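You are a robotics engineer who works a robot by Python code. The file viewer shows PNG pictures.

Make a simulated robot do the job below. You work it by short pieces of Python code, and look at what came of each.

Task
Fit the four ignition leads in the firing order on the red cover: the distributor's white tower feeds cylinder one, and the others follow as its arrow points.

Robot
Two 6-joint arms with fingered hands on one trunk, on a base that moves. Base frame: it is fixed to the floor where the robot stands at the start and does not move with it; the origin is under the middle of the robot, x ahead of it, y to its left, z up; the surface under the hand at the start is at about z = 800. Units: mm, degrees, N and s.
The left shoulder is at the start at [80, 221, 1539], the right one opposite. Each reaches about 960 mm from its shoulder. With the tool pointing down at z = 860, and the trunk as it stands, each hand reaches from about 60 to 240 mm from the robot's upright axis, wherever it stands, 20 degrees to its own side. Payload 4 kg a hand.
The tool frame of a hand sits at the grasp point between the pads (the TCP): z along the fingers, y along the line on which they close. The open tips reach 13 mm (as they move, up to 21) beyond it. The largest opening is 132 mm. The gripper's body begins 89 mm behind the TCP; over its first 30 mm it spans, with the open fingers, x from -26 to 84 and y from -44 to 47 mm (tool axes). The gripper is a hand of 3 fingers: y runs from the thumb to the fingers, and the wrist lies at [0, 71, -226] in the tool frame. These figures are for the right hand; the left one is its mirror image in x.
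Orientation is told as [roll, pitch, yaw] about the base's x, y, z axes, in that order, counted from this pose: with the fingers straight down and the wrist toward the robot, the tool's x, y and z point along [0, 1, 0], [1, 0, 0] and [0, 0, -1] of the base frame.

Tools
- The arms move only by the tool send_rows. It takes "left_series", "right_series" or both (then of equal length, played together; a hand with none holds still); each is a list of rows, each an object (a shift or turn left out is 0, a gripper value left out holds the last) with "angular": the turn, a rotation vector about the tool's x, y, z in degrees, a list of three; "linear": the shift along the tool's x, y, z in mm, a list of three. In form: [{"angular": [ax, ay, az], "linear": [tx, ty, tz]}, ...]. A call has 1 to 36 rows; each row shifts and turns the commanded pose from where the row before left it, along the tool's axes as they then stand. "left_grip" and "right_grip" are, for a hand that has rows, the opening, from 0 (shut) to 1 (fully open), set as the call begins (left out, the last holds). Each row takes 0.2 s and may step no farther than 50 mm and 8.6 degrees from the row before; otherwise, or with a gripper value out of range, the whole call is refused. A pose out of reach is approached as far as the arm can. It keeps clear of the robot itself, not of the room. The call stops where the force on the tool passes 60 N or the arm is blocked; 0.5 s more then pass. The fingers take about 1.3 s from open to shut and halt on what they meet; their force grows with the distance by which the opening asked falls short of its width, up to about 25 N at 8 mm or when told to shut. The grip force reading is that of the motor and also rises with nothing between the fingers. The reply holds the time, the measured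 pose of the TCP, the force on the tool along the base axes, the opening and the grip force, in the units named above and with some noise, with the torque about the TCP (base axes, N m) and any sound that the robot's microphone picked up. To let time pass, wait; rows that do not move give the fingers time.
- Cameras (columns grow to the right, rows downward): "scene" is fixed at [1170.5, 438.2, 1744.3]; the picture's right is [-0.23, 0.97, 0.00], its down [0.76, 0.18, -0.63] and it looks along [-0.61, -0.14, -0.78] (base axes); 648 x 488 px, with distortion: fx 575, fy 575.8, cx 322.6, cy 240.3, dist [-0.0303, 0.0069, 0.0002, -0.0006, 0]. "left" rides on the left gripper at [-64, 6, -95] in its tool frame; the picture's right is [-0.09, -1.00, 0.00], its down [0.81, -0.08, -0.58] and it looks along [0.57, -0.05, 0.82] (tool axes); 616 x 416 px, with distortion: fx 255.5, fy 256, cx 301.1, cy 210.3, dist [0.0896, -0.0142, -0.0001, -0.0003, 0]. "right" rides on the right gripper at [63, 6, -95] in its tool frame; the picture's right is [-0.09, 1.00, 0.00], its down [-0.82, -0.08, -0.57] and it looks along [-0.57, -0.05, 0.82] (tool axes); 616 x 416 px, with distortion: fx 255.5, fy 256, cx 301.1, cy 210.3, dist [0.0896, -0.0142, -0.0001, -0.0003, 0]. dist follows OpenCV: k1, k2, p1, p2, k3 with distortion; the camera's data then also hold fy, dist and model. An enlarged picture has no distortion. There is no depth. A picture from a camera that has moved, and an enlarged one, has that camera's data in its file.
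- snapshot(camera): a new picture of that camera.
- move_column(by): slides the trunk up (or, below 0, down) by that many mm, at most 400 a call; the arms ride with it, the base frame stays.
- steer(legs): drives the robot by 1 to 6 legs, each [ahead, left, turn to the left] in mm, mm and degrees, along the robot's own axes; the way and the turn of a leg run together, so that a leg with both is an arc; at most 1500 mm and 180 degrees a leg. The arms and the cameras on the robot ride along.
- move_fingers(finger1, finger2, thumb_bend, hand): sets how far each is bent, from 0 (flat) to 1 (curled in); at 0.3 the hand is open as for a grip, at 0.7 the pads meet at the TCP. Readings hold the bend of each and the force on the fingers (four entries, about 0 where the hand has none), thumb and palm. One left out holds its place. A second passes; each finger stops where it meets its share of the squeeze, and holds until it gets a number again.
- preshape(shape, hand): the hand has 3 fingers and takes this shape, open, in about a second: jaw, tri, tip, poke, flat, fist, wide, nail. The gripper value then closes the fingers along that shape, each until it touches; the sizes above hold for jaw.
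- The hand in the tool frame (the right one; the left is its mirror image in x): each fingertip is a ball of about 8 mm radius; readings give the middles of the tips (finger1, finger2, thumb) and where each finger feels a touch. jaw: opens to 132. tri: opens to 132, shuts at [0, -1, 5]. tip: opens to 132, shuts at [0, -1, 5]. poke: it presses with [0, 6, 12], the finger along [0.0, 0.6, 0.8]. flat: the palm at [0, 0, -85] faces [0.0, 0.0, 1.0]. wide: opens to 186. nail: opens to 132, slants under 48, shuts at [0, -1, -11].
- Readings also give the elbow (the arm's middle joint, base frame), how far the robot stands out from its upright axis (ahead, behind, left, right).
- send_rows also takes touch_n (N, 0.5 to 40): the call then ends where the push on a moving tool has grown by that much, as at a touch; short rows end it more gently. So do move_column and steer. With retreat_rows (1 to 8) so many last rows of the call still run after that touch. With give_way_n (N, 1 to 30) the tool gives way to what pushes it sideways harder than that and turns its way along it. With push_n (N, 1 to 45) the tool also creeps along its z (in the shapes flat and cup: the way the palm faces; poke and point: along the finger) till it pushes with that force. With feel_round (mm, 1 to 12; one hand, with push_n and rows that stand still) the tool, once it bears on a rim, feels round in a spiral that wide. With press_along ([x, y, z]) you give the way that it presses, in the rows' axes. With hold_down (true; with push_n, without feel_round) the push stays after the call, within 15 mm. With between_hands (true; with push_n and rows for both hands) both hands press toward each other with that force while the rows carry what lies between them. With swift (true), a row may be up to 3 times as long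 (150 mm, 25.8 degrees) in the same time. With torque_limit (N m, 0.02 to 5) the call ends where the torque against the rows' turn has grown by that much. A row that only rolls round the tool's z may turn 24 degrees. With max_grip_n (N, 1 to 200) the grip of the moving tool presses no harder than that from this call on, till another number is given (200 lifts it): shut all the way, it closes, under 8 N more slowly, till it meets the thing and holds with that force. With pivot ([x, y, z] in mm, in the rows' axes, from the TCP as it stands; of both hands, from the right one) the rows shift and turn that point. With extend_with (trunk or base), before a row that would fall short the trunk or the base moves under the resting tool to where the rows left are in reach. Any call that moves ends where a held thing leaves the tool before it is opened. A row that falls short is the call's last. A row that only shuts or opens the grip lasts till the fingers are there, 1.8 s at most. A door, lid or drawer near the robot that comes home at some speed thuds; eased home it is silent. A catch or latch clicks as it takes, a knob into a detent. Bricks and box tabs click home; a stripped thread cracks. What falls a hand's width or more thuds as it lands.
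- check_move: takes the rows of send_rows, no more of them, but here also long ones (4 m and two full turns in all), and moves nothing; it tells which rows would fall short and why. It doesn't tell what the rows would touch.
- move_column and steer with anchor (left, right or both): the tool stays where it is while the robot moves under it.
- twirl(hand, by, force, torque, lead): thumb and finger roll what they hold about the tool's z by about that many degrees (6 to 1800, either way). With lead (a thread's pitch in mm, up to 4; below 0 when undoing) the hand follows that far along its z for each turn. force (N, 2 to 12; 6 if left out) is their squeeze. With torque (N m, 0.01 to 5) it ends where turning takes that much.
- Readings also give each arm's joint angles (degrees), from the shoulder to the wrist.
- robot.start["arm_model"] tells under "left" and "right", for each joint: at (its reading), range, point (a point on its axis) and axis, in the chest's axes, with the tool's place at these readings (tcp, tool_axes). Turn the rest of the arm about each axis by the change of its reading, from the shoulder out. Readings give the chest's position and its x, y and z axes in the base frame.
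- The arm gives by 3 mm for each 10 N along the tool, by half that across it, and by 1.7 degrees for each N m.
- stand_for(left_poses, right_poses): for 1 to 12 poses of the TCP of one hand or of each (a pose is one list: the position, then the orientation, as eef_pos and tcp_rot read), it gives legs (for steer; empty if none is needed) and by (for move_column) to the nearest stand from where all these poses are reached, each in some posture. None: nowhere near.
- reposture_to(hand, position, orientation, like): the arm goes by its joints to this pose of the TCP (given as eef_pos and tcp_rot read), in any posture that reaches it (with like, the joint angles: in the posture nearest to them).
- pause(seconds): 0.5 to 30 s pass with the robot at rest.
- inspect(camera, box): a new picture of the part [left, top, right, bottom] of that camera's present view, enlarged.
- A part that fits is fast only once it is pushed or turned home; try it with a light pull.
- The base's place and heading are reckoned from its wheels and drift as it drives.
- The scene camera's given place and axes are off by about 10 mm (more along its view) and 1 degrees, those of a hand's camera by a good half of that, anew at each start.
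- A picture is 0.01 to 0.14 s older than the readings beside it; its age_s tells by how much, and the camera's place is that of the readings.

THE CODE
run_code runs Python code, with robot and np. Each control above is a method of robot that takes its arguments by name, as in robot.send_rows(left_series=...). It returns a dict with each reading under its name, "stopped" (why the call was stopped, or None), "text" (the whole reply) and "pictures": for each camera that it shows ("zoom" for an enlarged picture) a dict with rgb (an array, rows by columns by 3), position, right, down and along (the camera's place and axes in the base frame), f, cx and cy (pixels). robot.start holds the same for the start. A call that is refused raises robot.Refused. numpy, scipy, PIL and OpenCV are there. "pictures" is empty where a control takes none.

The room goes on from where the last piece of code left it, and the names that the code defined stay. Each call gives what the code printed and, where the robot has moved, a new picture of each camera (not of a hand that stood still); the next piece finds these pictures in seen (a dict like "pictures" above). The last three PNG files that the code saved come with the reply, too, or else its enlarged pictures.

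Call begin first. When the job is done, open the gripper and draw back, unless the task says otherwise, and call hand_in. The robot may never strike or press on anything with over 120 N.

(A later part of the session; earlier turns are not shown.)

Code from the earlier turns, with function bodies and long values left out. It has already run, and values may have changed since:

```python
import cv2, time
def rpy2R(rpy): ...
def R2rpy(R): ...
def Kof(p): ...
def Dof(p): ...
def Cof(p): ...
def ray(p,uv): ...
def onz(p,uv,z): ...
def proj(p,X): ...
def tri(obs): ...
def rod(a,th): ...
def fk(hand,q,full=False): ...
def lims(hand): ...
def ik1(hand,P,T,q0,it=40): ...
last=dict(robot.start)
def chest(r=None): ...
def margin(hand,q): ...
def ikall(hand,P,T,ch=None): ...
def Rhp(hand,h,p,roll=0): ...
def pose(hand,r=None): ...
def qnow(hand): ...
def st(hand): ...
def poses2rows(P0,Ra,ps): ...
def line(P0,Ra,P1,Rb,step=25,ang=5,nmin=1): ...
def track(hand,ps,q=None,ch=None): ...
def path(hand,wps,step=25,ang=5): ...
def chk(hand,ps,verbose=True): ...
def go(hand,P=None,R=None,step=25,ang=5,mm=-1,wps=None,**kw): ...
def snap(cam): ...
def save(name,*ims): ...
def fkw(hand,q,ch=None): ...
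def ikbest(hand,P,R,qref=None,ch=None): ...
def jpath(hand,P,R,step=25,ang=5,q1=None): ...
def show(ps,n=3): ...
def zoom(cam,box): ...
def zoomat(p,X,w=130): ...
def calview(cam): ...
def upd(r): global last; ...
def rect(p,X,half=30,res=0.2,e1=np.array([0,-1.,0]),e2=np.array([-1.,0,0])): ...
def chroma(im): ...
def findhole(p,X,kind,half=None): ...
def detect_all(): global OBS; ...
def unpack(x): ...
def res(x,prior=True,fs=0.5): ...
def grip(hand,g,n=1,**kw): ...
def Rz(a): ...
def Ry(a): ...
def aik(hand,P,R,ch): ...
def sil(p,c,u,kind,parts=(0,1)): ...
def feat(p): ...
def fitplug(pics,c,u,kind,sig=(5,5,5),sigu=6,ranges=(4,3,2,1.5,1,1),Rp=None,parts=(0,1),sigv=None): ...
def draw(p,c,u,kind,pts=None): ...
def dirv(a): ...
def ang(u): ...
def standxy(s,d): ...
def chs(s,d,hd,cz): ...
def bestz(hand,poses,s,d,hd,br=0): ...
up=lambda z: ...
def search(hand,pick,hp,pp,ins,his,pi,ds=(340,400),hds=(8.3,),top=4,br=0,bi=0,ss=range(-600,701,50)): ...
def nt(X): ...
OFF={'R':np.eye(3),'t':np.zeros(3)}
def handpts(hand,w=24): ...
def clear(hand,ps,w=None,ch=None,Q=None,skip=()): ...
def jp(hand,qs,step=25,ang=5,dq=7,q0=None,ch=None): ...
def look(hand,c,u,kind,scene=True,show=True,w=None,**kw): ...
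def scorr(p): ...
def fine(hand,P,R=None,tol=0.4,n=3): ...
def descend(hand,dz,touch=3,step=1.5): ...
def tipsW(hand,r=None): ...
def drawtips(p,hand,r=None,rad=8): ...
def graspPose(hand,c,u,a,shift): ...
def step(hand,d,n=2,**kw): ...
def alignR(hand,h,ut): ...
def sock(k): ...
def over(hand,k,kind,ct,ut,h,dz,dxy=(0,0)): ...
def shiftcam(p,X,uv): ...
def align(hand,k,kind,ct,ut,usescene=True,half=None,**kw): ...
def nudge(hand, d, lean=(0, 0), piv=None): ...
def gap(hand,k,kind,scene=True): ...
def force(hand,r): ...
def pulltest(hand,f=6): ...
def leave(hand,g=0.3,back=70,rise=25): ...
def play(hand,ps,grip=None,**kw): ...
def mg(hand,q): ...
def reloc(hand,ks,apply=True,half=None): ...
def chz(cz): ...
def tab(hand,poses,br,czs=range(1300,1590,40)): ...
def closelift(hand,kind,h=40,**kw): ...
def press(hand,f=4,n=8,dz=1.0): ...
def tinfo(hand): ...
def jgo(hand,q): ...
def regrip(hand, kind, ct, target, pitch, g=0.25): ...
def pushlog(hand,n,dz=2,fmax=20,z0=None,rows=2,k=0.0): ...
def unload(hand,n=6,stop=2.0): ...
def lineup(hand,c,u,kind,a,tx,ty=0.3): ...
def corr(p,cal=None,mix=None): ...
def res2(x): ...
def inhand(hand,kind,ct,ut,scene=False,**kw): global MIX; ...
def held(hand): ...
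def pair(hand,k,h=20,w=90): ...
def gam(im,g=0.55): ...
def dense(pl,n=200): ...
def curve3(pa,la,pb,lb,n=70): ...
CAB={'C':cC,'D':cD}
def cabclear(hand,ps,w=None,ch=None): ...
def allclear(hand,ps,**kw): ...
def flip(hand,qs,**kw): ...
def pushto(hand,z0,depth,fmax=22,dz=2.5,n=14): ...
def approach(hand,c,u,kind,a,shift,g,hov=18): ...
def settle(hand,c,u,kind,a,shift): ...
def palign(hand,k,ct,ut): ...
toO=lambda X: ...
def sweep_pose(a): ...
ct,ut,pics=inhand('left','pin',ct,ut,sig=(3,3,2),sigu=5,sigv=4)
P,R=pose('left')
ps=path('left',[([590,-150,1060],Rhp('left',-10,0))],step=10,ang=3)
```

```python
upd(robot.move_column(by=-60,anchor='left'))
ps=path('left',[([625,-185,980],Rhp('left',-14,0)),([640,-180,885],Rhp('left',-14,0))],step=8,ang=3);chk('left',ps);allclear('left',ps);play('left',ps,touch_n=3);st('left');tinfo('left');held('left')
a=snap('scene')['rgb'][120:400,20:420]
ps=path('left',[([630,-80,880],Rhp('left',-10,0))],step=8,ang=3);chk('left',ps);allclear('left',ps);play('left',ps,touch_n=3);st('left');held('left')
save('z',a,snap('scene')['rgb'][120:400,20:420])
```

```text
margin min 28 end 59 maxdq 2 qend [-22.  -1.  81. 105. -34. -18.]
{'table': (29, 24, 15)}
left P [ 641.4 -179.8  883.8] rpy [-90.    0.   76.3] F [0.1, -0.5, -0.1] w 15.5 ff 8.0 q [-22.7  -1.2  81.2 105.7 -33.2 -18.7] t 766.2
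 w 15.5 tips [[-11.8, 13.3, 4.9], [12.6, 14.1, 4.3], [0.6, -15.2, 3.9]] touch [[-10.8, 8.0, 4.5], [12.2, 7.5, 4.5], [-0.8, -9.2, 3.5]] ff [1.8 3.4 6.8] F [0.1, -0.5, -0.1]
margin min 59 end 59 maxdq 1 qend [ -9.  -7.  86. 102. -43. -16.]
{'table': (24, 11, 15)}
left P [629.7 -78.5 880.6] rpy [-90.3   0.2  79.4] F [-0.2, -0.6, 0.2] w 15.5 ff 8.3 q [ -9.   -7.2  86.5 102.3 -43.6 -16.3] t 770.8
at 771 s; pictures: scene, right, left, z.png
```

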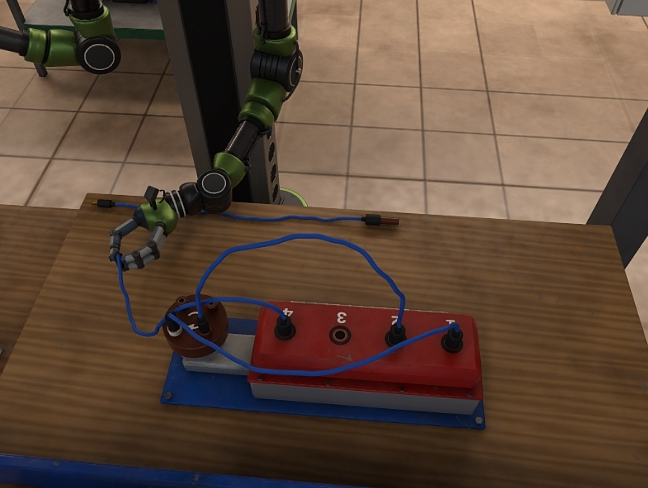

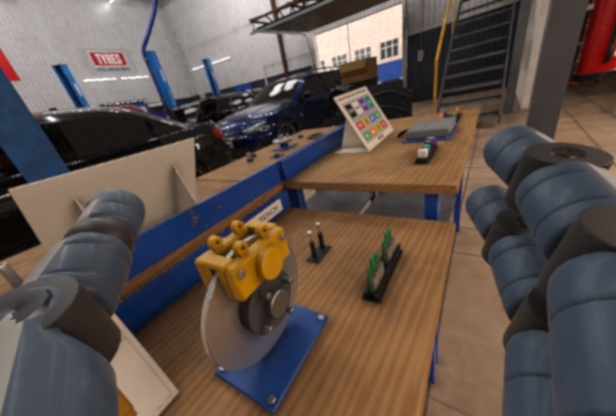

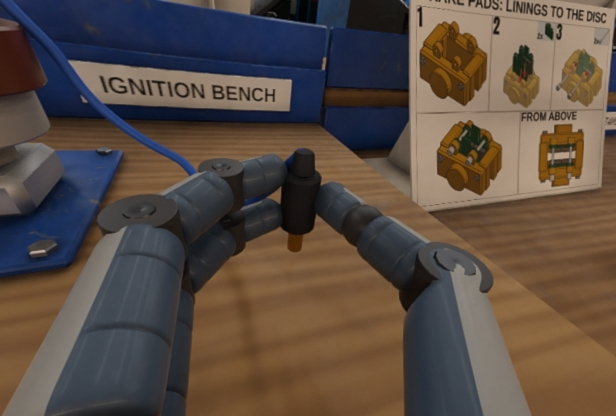

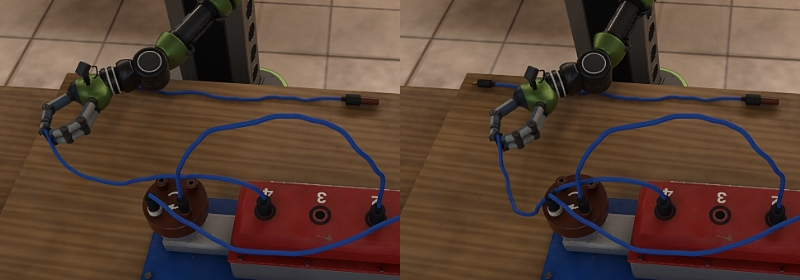

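```python
import inspect as _ins, time
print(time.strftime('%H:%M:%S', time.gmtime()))
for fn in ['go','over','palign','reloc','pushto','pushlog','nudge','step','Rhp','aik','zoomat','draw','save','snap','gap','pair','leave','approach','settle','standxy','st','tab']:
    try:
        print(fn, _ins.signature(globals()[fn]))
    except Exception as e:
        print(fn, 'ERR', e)
st()
```

```text
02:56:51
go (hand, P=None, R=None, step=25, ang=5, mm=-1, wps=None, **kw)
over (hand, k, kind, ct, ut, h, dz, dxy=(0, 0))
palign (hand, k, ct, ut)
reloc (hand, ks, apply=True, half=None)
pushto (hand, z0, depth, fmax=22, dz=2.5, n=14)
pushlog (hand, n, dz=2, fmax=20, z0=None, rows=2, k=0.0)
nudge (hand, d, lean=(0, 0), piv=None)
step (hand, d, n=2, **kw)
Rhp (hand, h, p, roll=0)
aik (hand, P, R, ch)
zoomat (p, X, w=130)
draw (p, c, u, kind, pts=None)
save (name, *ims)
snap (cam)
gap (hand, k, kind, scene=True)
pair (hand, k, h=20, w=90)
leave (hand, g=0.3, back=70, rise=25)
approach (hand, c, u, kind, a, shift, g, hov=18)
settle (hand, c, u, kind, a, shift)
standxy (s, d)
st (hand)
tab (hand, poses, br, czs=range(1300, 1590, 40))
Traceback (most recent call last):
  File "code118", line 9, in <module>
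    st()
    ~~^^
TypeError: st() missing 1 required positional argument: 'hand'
at 771 s; pictures: none, as the robot has not moved
```

```python
st('left'); st('right')
ps=snap('scene'); pl=snap('left')
from PIL import Image
Image.fromarray(ps['rgb']).resize((1296,976),Image.LANCZOS).save('s.png')
Image.fromarray(pl['rgb']).resize((1232,832),Image.LANCZOS).save('l.png')
```

```text
left P [629.7 -78.5 880.6] rpy [-90.3   0.2  79.4] F [-0.2, -0.6, 0.2] w 15.5 ff 8.3 q [ -9.   -7.2  86.5 102.3 -43.6 -16.3] t 770.8
right P [ 490.3 -753.4 1163.6] rpy [  99.3    6.2 -139.8] F [0.6, -0.7, 0.6] w 131.5 ff 0.1 q [ 55.6  -4.8 125.2  74.9 -45.6  30.6] t 770.8
at 771 s; pictures: s.png, l.png
```

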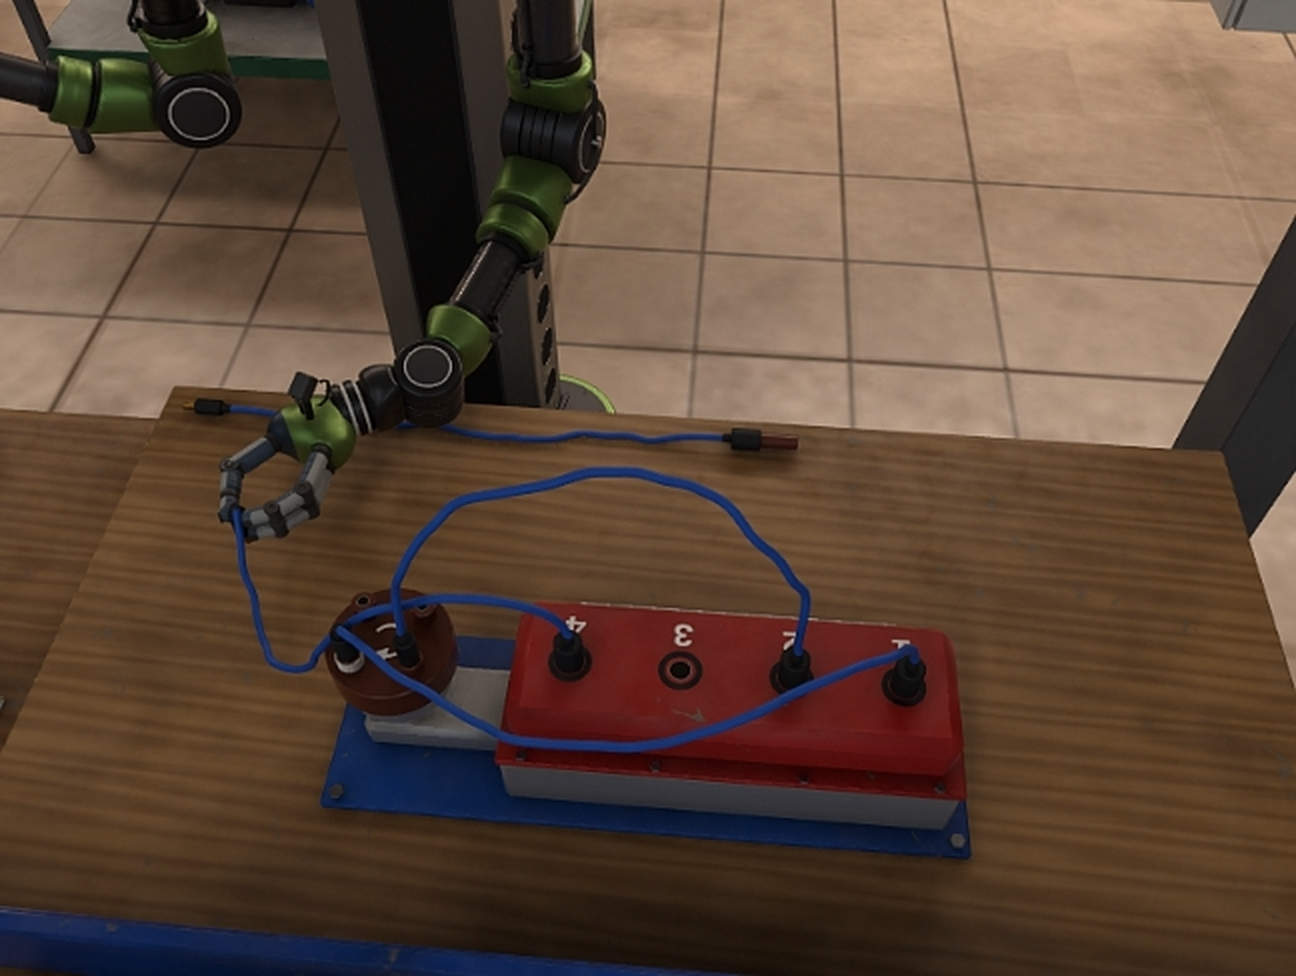

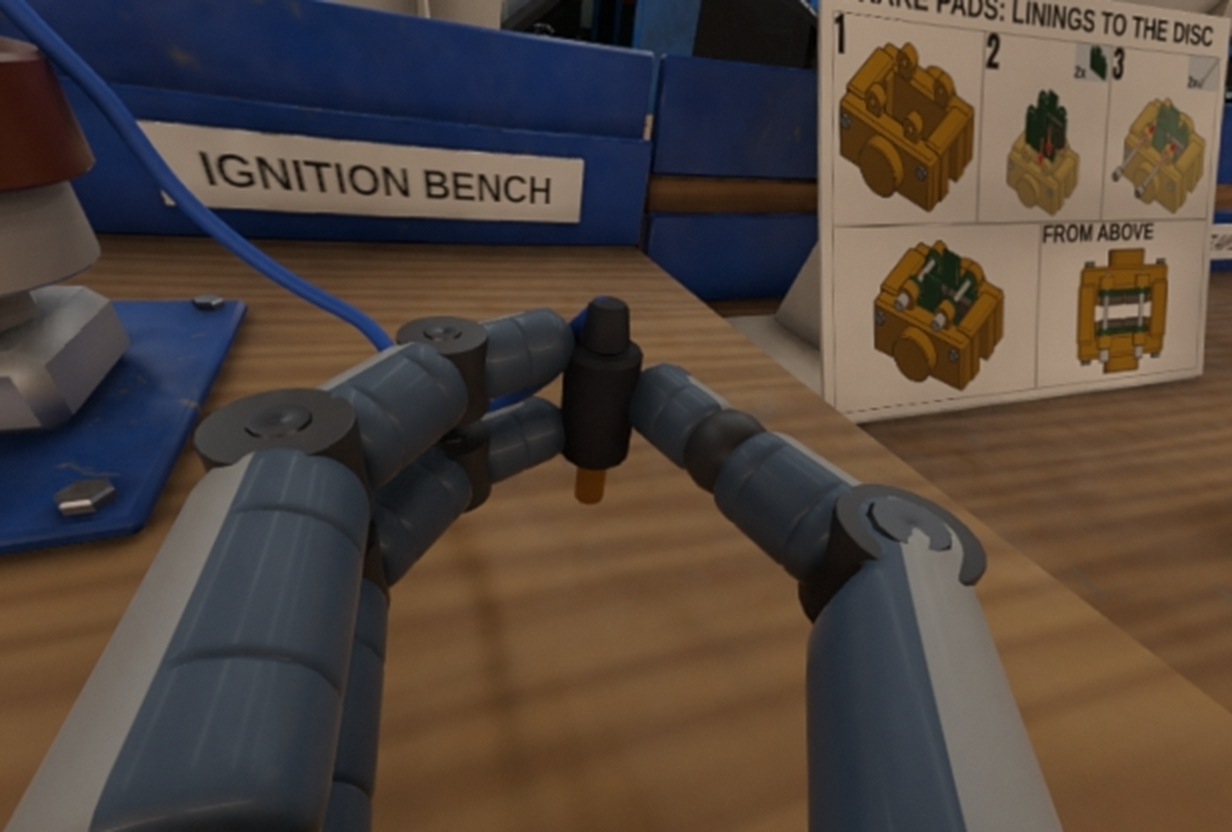

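```python
r=robot.inspect(camera='scene',box=[100,240,320,400])
Image.fromarray(r['pictures']['zoom']['rgb']).save('z1.png')
```

```text
at 771 s; pictures: z1.png
```

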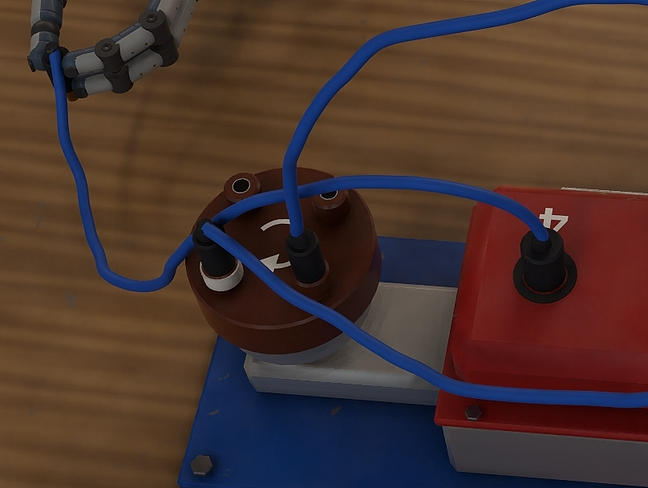

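```python
def two(name='v',cam='left'):
    ps=snap('scene');pl=snap(cam)
    a=np.array(Image.fromarray(ps['rgb'][100:440,20:520]).resize((1000,680),Image.LANCZOS))
    b=np.array(Image.fromarray(pl['rgb']).resize((1007,680),Image.LANCZOS))
    save(name,gam(a) if False else a,b);return ps,pl
r=go('left',[650,-160,881],Rhp('left',-18,0),step=10,ang=3,touch_n=2.5);print(r['stopped']);st('left')
ps,pl=two()
```

```text
None
left P [ 650.6 -161.1  880.4] rpy [-90.   -0.1  72.2] F [-0.1, 0.5, 0.2] w 15.5 ff 7.7 q [-16.9   0.   79.4 101.6 -42.8 -15.8] t 774.7
at 775 s; pictures: scene, left
```

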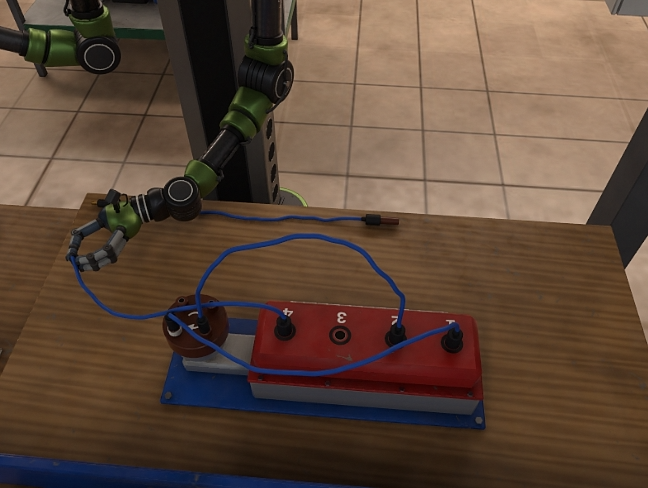

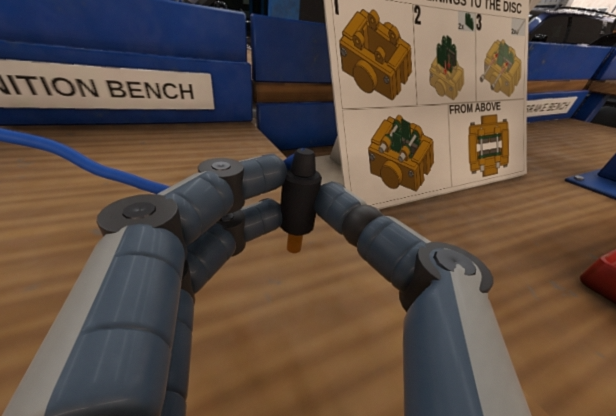

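View /workspace/v.png

```text
The path /workspace/v.png does not exist. Please provide a valid path.
```

```python
import os;print(os.getcwd())
r=robot.inspect(camera='scene',box=[50,220,250,370])
r2=robot.inspect(camera='left',box=[0,80,360,320])
save('z1',gam(r['pictures']['zoom']['rgb']),gam(r2['pictures']['zoom']['rgb']))
```

```text
/workdir/runs/start0
at 775 s; pictures: z1.png
```

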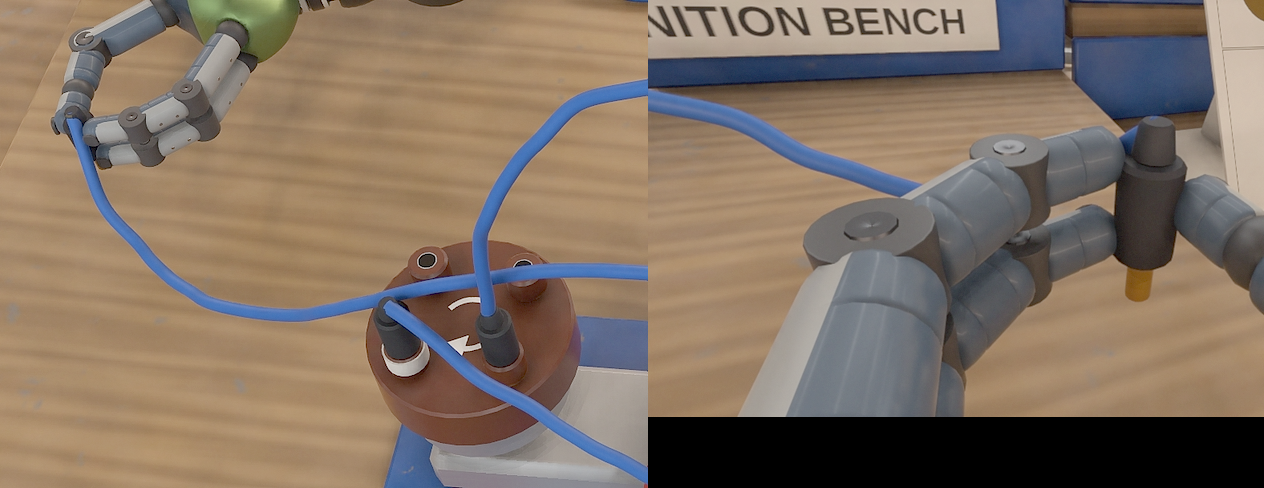

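```python
r=go('left',[640,-200,875],Rhp('left',-15,0),step=6,ang=2,touch_n=1.8);print(r['stopped']);st('left')
r=robot.inspect(camera='scene',box=[20,190,320,400])
r2=snap('left')
save('z1',gam(r['pictures']['zoom']['rgb']),gam(r2['rgb']))
```

```text
None
left P [ 640.3 -198.8  873.1] rpy [-89.9   0.1  74.9] F [-0.3, 1.0, -0.4] w 15.5 ff 8.3 q [-24.9   0.4  77.6 109.2 -32.9 -22.6] t 776.9
at 777 s; pictures: scene, left, z1.png
```

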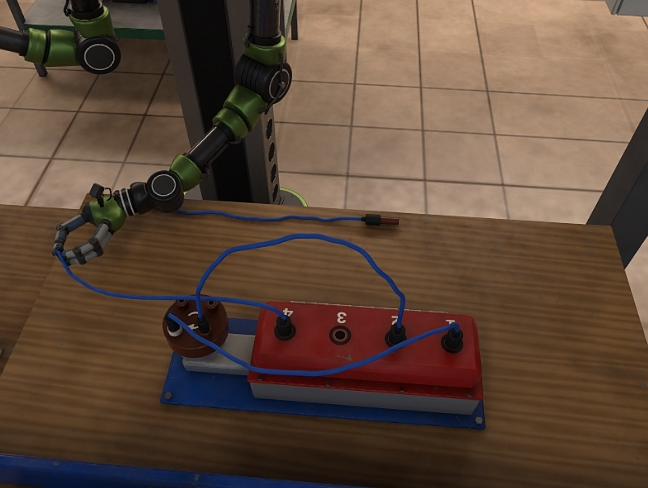

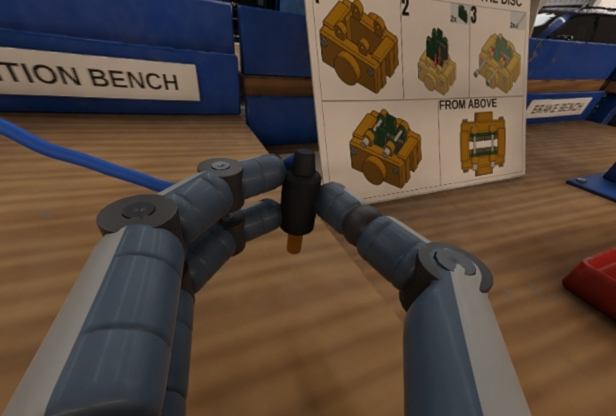

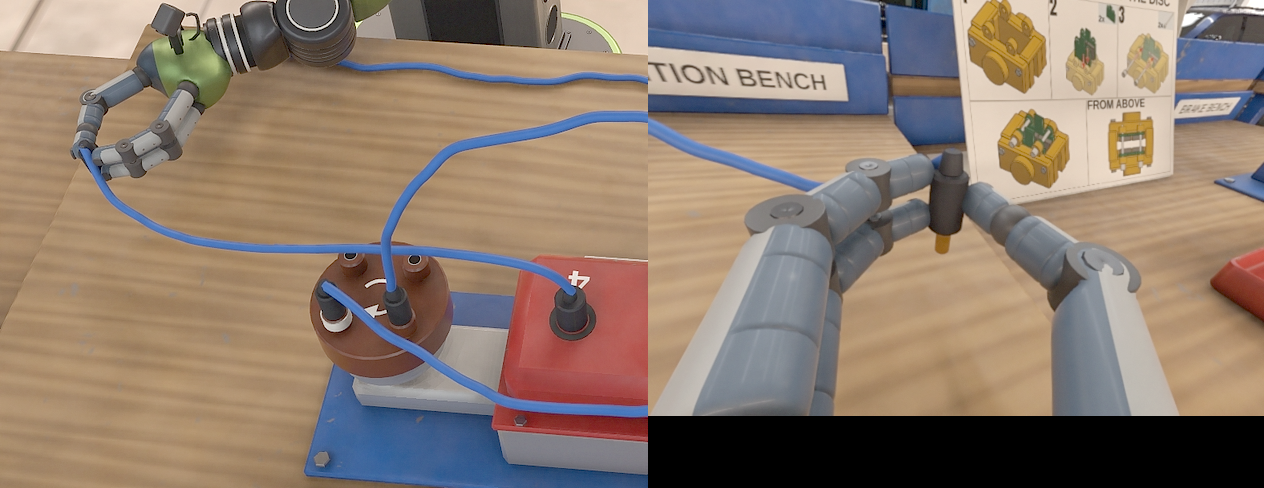

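```python
def view(box=[20,130,420,420]):
    r=robot.inspect(camera='scene',box=box);r2=snap('left')
    save('z1',gam(r['pictures']['zoom']['rgb']),gam(r2['rgb']));return r['pictures']['zoom'],r2
r=go('left',wps=[([630,-190,960],Rhp('left',-5,0)),([620,-100,1010],Rhp('left',10,0)),([620,20,1010],Rhp('left',15,0))],step=12,ang=3,touch_n=3);print(r['stopped']);st('left')
_=view()
```

```text
None
left P [ 618.3   18.2 1013. ] rpy [-90.2   0.2 105. ] F [0.2, 0.0, -0.2] w 15.3 ff 7.9 q [-10.8 -15.1 115.9  55.9 -18.2  35.6] t 789.8
at 791 s; pictures: scene, left, z1.png
```

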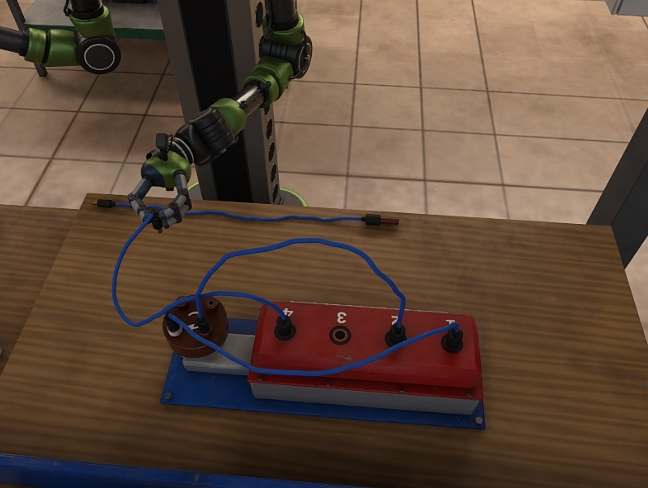

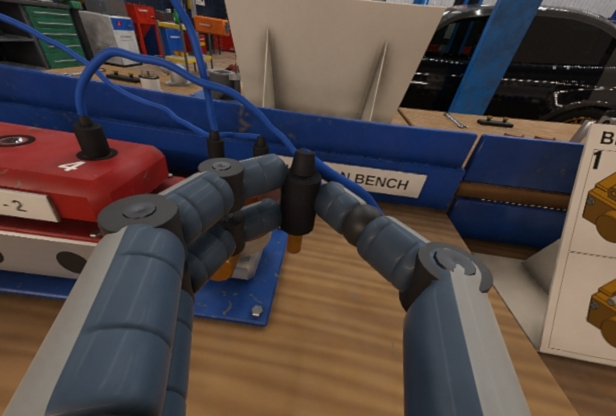

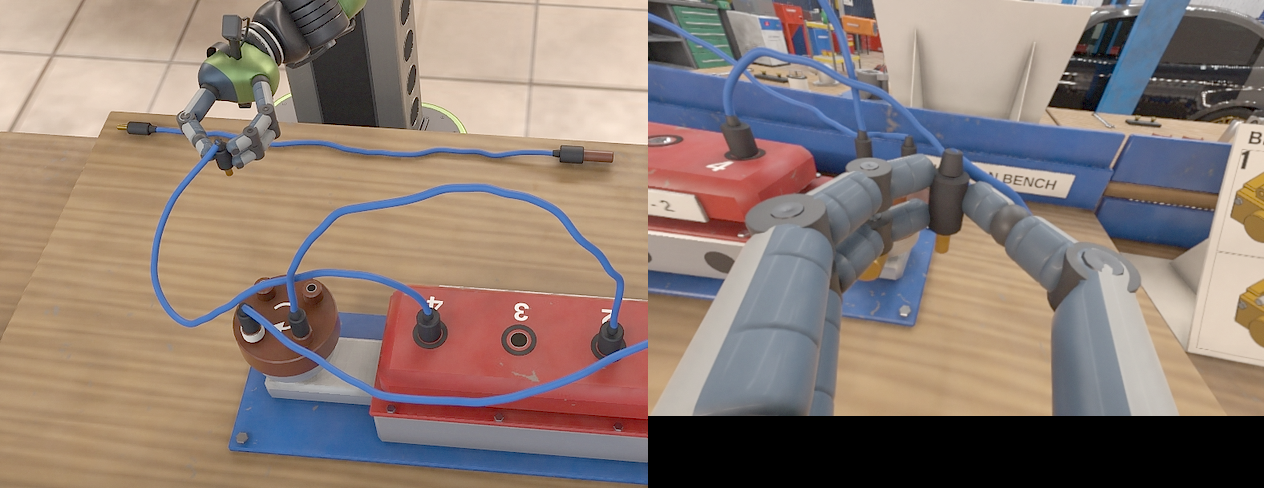

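```python
tab('left',[([610,150,1020],20,0),([600,280,1020],30,0),([590,400,1020],40,0)],0,[1356,1400,1440])
r=go('left',wps=[([610,150,1020],Rhp('left',20,0))],step=12,ang=3,touch_n=3);print(r['stopped']);st('left')
_=view()
```

```text
1356 [12, -15, 117, 72, -35, 21](8) [29, -11, 114, 75, -41, 19](13) [40, -3, 106, 76, -42, 19](20)
1400 [12, -16, 110, 83, -33, 8](8) [29, -11, 107, 84, -40, 8](12) [40, -4, 99, 84, -41, 8](20)
1440 [12, -15, 103, 93, -33, -4](8) [29, -11, 99, 92, -40, -2](13) [40, -3, 92, 92, -41, -2](20)
None
left P [ 610.3  150.8 1020.4] rpy [-89.7  -0.1 110.3] F [0.2, 0.4, 0.3] w 15.4 ff 7.9 q [ 12.  -15.9 118.2  71.2 -34.6  22.4] t 798.8
at 800 s; pictures: scene, left, z1.png
```

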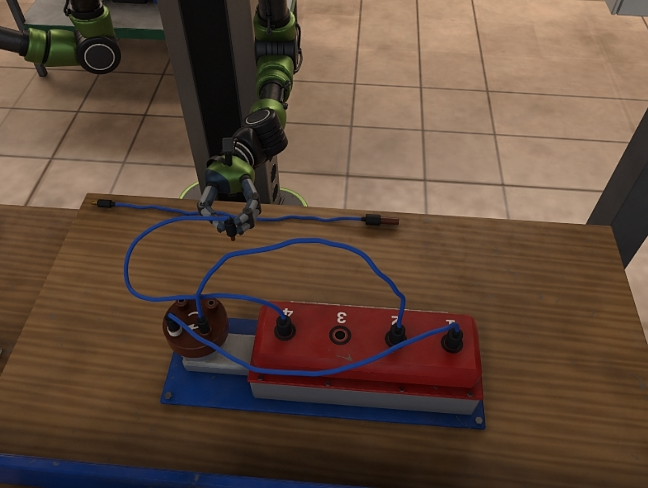

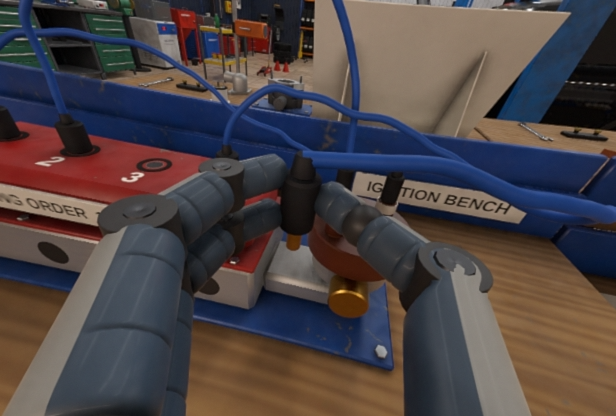

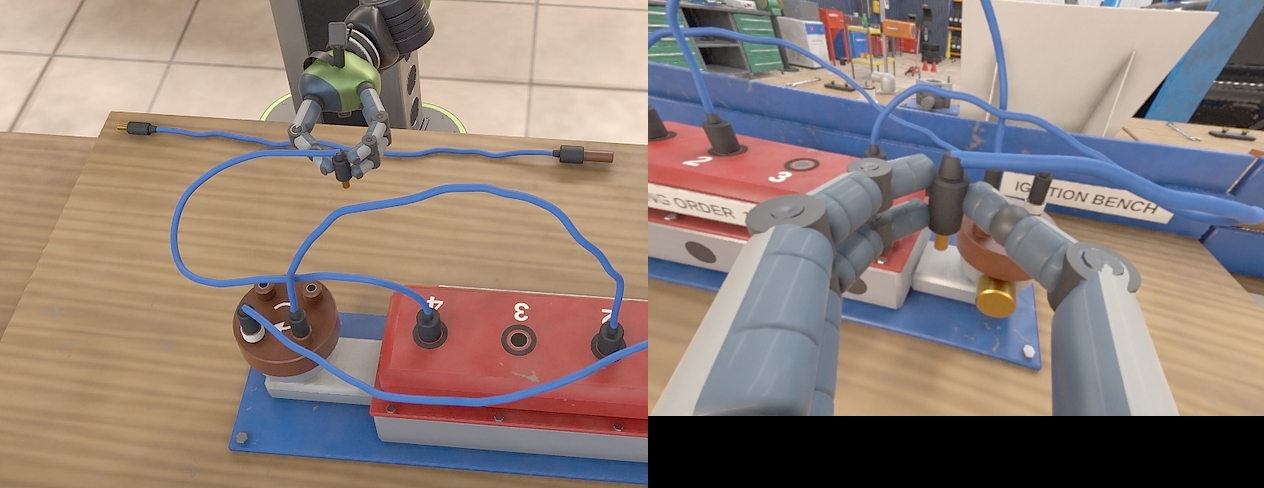

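```python
print(OFF)
reloc('left',['c3'])
ps=scorr(snap('scene'));pl=corr(snap('left'))
def grid(p,sc=2,box=None):
    im=cv2.resize(gam(p['rgb']),None,fx=sc,fy=sc,interpolation=cv2.INTER_CUBIC).copy()
    H,W=p['rgb'].shape[:2]
    for u in range(0,W,50):
        cv2.line(im,(u*sc,0),(u*sc,8),(255,255,0),1);cv2.putText(im,str(u),(u*sc+2,20),0,0.4,(255,255,0),1)
    for v in range(0,H,50):
        cv2.line(im,(0,v*sc),(8,v*sc),(255,255,0),1);cv2.putText(im,str(v),(10,v*sc+4),0,0.4,(255,255,0),1)
    for u in range(0,W,50):
        for v in range(0,H,50): cv2.circle(im,(u*sc,v*sc),1,(255,255,0),-1)
    return im
save('g1',grid(ps));save('g2',grid(pl))
```

```text
{'R': array([[ 1.,  0.,  0.],
       [-0.,  1.,  0.],
       [ 0.,  0.,  1.]]), 't': array([-6.3,  2.7,  0. ])}
c3 [-1.3  2.1  0. ] 0.95
shift at sockets [-1.6 -6.3  0. ]
at 805 s; pictures: reloc.png, g1.png, g2.png
```

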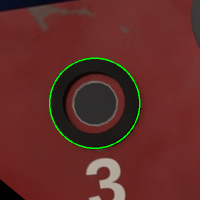

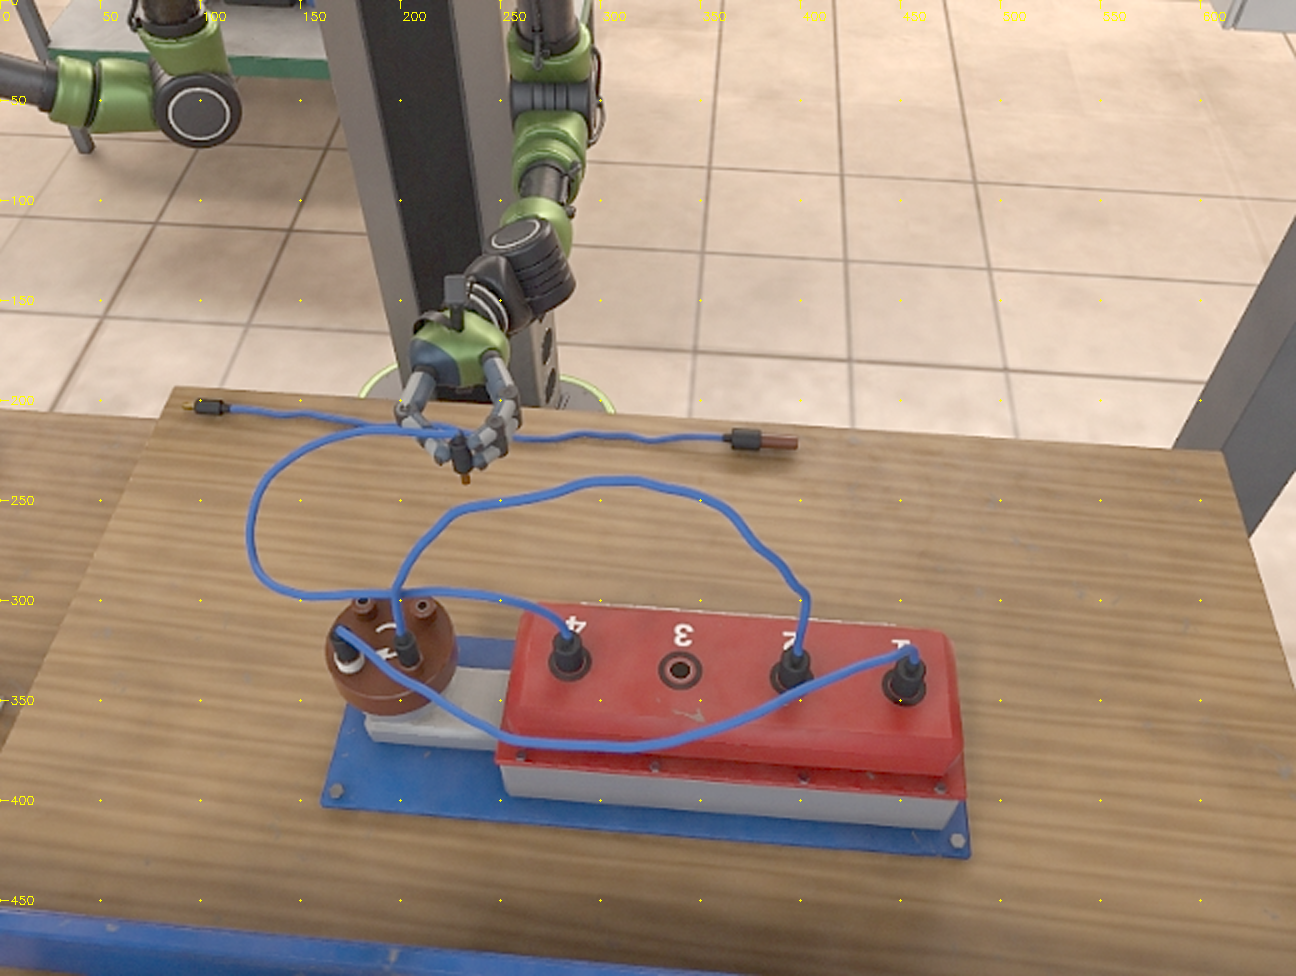

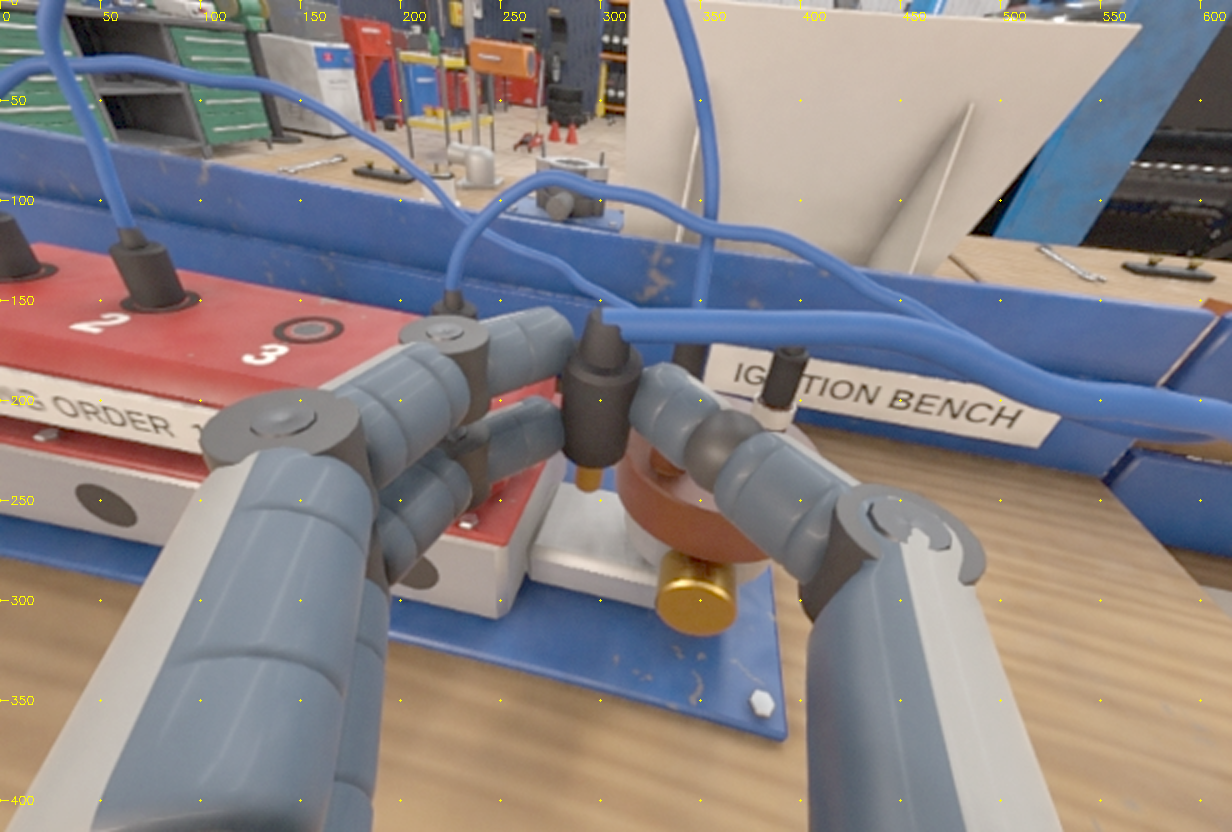

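```python
np.set_printoptions(suppress=True,precision=1,linewidth=160)
la=[(285,316),(277,307),(262,301),(240,297),(215,296),(190,297),(165,298),(148,297),(133,290),(126,275),(127,255),(140,235),(160,221),(190,214),(215,215),(228,217)]
lb=[(227,145),(231,122),(247,102),(275,89),(310,94),(350,111),(385,118),(420,134),(460,153),(490,170),(540,200),(600,216),(640,215),(600,206),(540,196),(490,176),(440,163),(380,162),(340,162),(305,161)]
C=curve3(ps,la,pl,lb);print(C[::2]);print(np.linalg.norm(np.diff(C,axis=0),axis=1).sum())
```

```text
[[ 738.4  277.7  977.5]
 [ 737.7  267.5 1000.9]
 [ 744.3  252.1 1021.3]
 [ 753.   229.5 1034.6]
 [ 757.8  201.6 1035.9]
 [ 760.5  173.8 1031.1]
 [ 765.8  146.7 1026.9]
 [ 770.7  119.3 1022.9]
 [ 773.1   92.7 1015.9]
 [ 770.3   65.1 1007.9]
 [ 761.3   38.4 1001.5]
 [ 741.1   18.4  998.6]
 [ 717.2    5.5 1001.3]
 [ 691.4    5.3 1011.3]
 [ 666.5   12.4 1023.9]
 [ 649.7   33.9 1032.7]
 [ 636.4   57.7 1037.8]
 [ 628.7   82.1 1044.5]
 [ 622.8  108.5 1046.1]
 [ 615.2  135.9 1042.6]]
547.3315789803728
at 805 s; pictures: none, as the robot has not moved
```

```python
print(ct,ut)
ct2,ut2,pics=inhand('left','pin',ct,ut)
P,R=over('left','t3','pin',ct2,ut2,12,25);print(P)
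tab('left',[(P,12,0),(P-up(40),12,0)],0,[1356,1400,1440])
```

```text
[1.5 0.1 4.4] [ 1. -0. -0.]
inhand [1.9 0.2 4.6] tilt z,y [12.4 -0.7]
[716.2 142.7 998.9]
1356 [12, 1, 98, 80, -42, 13](25) [12, 1, 91, 88, -41, 3](25)
1400 [12, 1, 90, 88, -41, 2](25) [12, 2, 82, 96, -42, -8](26)
1440 [12, 2, 82, 96, -42, -8](26) [12, 4, 73, 104, -43, -19](28)
at 809 s; pictures: look.png
```

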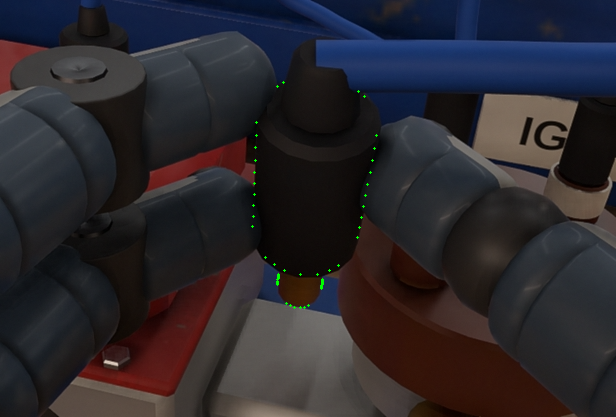

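```python
ct3,ut3,pics=inhand('left','pin',ct2,ut2,scene=True)
```

```text
inhand [ 3.6 -0.9  5.3] tilt z,y [14.5 -0.3]
at 809 s; pictures: look.png
```

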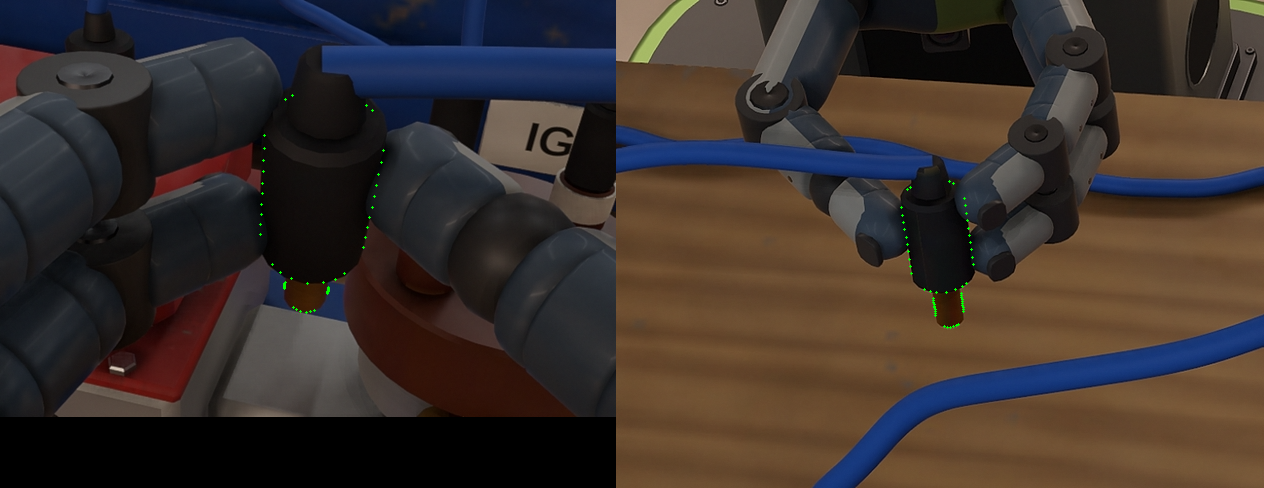

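```python
ct=(ct2+ct3)/2;ut=(ut2+ut3)/2;ut/=np.linalg.norm(ut)
P,R=over('left','t3','pin',ct,ut,12,22)
b=-R[:,2].copy();b[2]=0;b/=np.linalg.norm(b)
r=go('left',wps=[(P+b*45+up(5),R),(P,R)],step=8,ang=2.5,touch_n=3);print(r['stopped']);st('left')
za,zb,off,lean=palign('left','t3',ct,ut)
```

```text
None
left P [716.7 142.9 997.2] rpy [-76.8  -0.8 101.9] F [0.1, -0.9, -0.7] w 14.5 ff 8.0 q [ 12.2   2.5 104.7  59.3 -49.7  41.3] t 814.1
hole score 0.94 [0.9 1.9 0. ]
hand only [-0.6 -4.2 25. ] [-1.6 -2.2]
both [-1.  -5.4 25. ] [-1.7 -5.1]
at 816 s; pictures: scene, left, align.png
```

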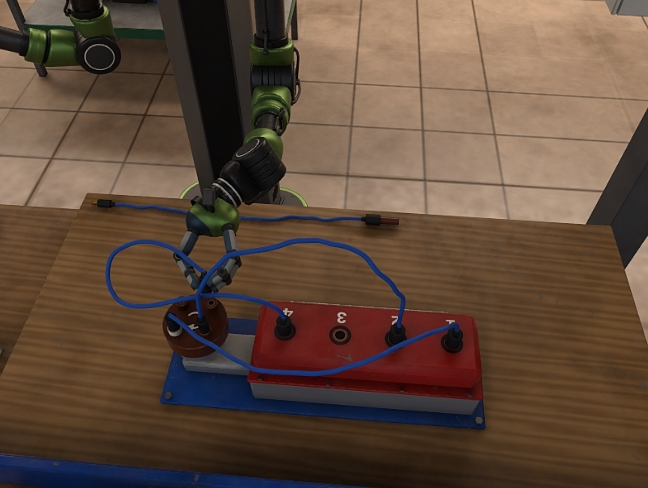

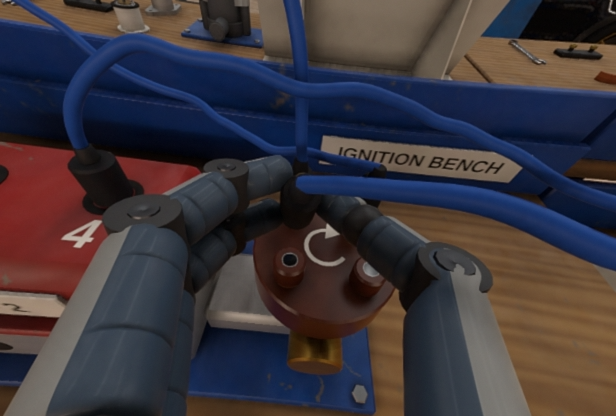

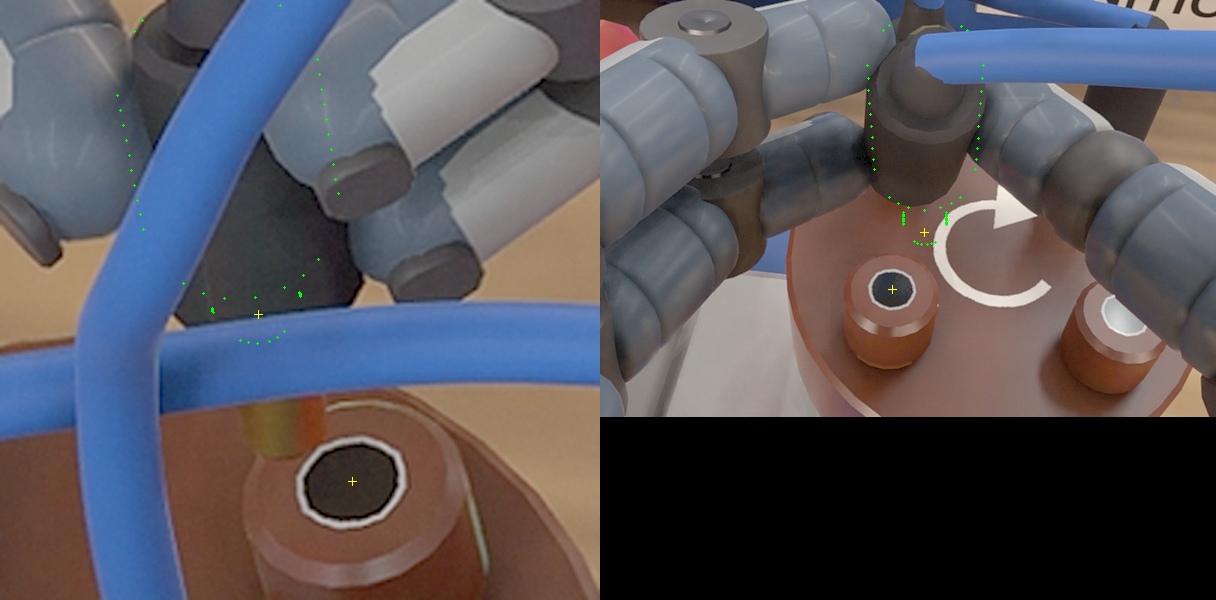

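```python
t=np.radians(35);ctx,utx,pics=inhand('left','pin',np.array([3,0,6.]),np.array([np.cos(t),0,np.sin(t)]),scene=True)
print(last['left_finger forces'],last['left_grip_width'],{k:v for k,v in last.items() if 'left' in k and ('tip' in k or 'touch' in k)})
```

```text
inhand [4.2 1.1 5.4] tilt z,y [36.3 -5.6]
[3.1, 3.7, 0.1, 0.1, 7.1, 0.1] 14.5 {'left_fingertips': [[-11.4, 12.6, 4.8], [12.8, 14.8, 5.0], [0.6, -15.2, 3.9]], 'left_touch': [[-10.7, 7.8, 1.7], [10.8, 7.8, 5.7], [0.3, -8.5, 3.7]]}
at 821 s; pictures: look.png
```

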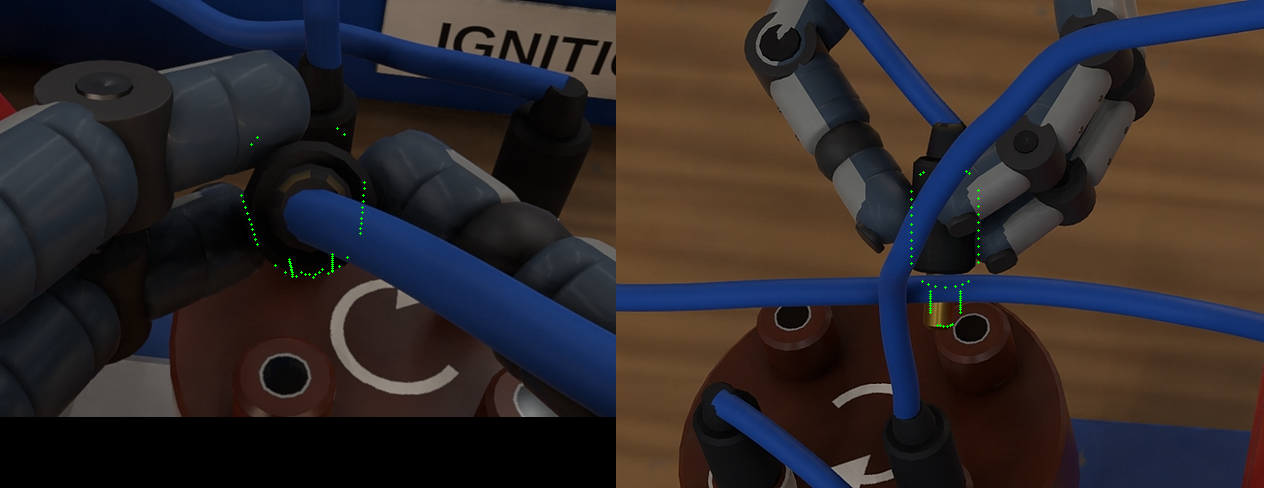

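```python
best=None
for h in [35,30,25,20,10]:
    wps=[([655,105,1005],Rhp('left',14,15)),([605,0,995],Rhp('left',(14+h)/2,18)),([575,-130,950],Rhp('left',h,20))]
    ps=path('left',wps,30,6);m=chk('left',ps,False)
    if m>=4: best=ps;break
print(h,m)
if best is not None:
    P0,Ra=pose('left');r=upd(robot.send_rows(left_series=poses2rows(P0,Ra,best)));print(r['stopped']);st('left')
    print(last['left_finger forces'],last['left_fingertips'],last['left_touch'])
```

```text
35 13.811392267004123
None
left P [ 574.  -130.2  950. ] rpy [-69.8   0.1 124.9] F [0.2, -0.3, -0.6] w 13.8 ff 8.0 q [-47.6  -1.2 105.2 -54.9 -48.9 158.8] t 824.2
[0.4, 4.7, 0.0, 0.0, 5.4, 0.0] [[-12.5, 7.8, 2.5], [11.1, 15.1, 5.3], [-0.3, -13.0, 2.0]] [[-5.1, 7.1, -1.0], [9.5, 8.5, 5.3], [2.0, -5.7, 2.2]]
at 824 s; pictures: scene, left
```

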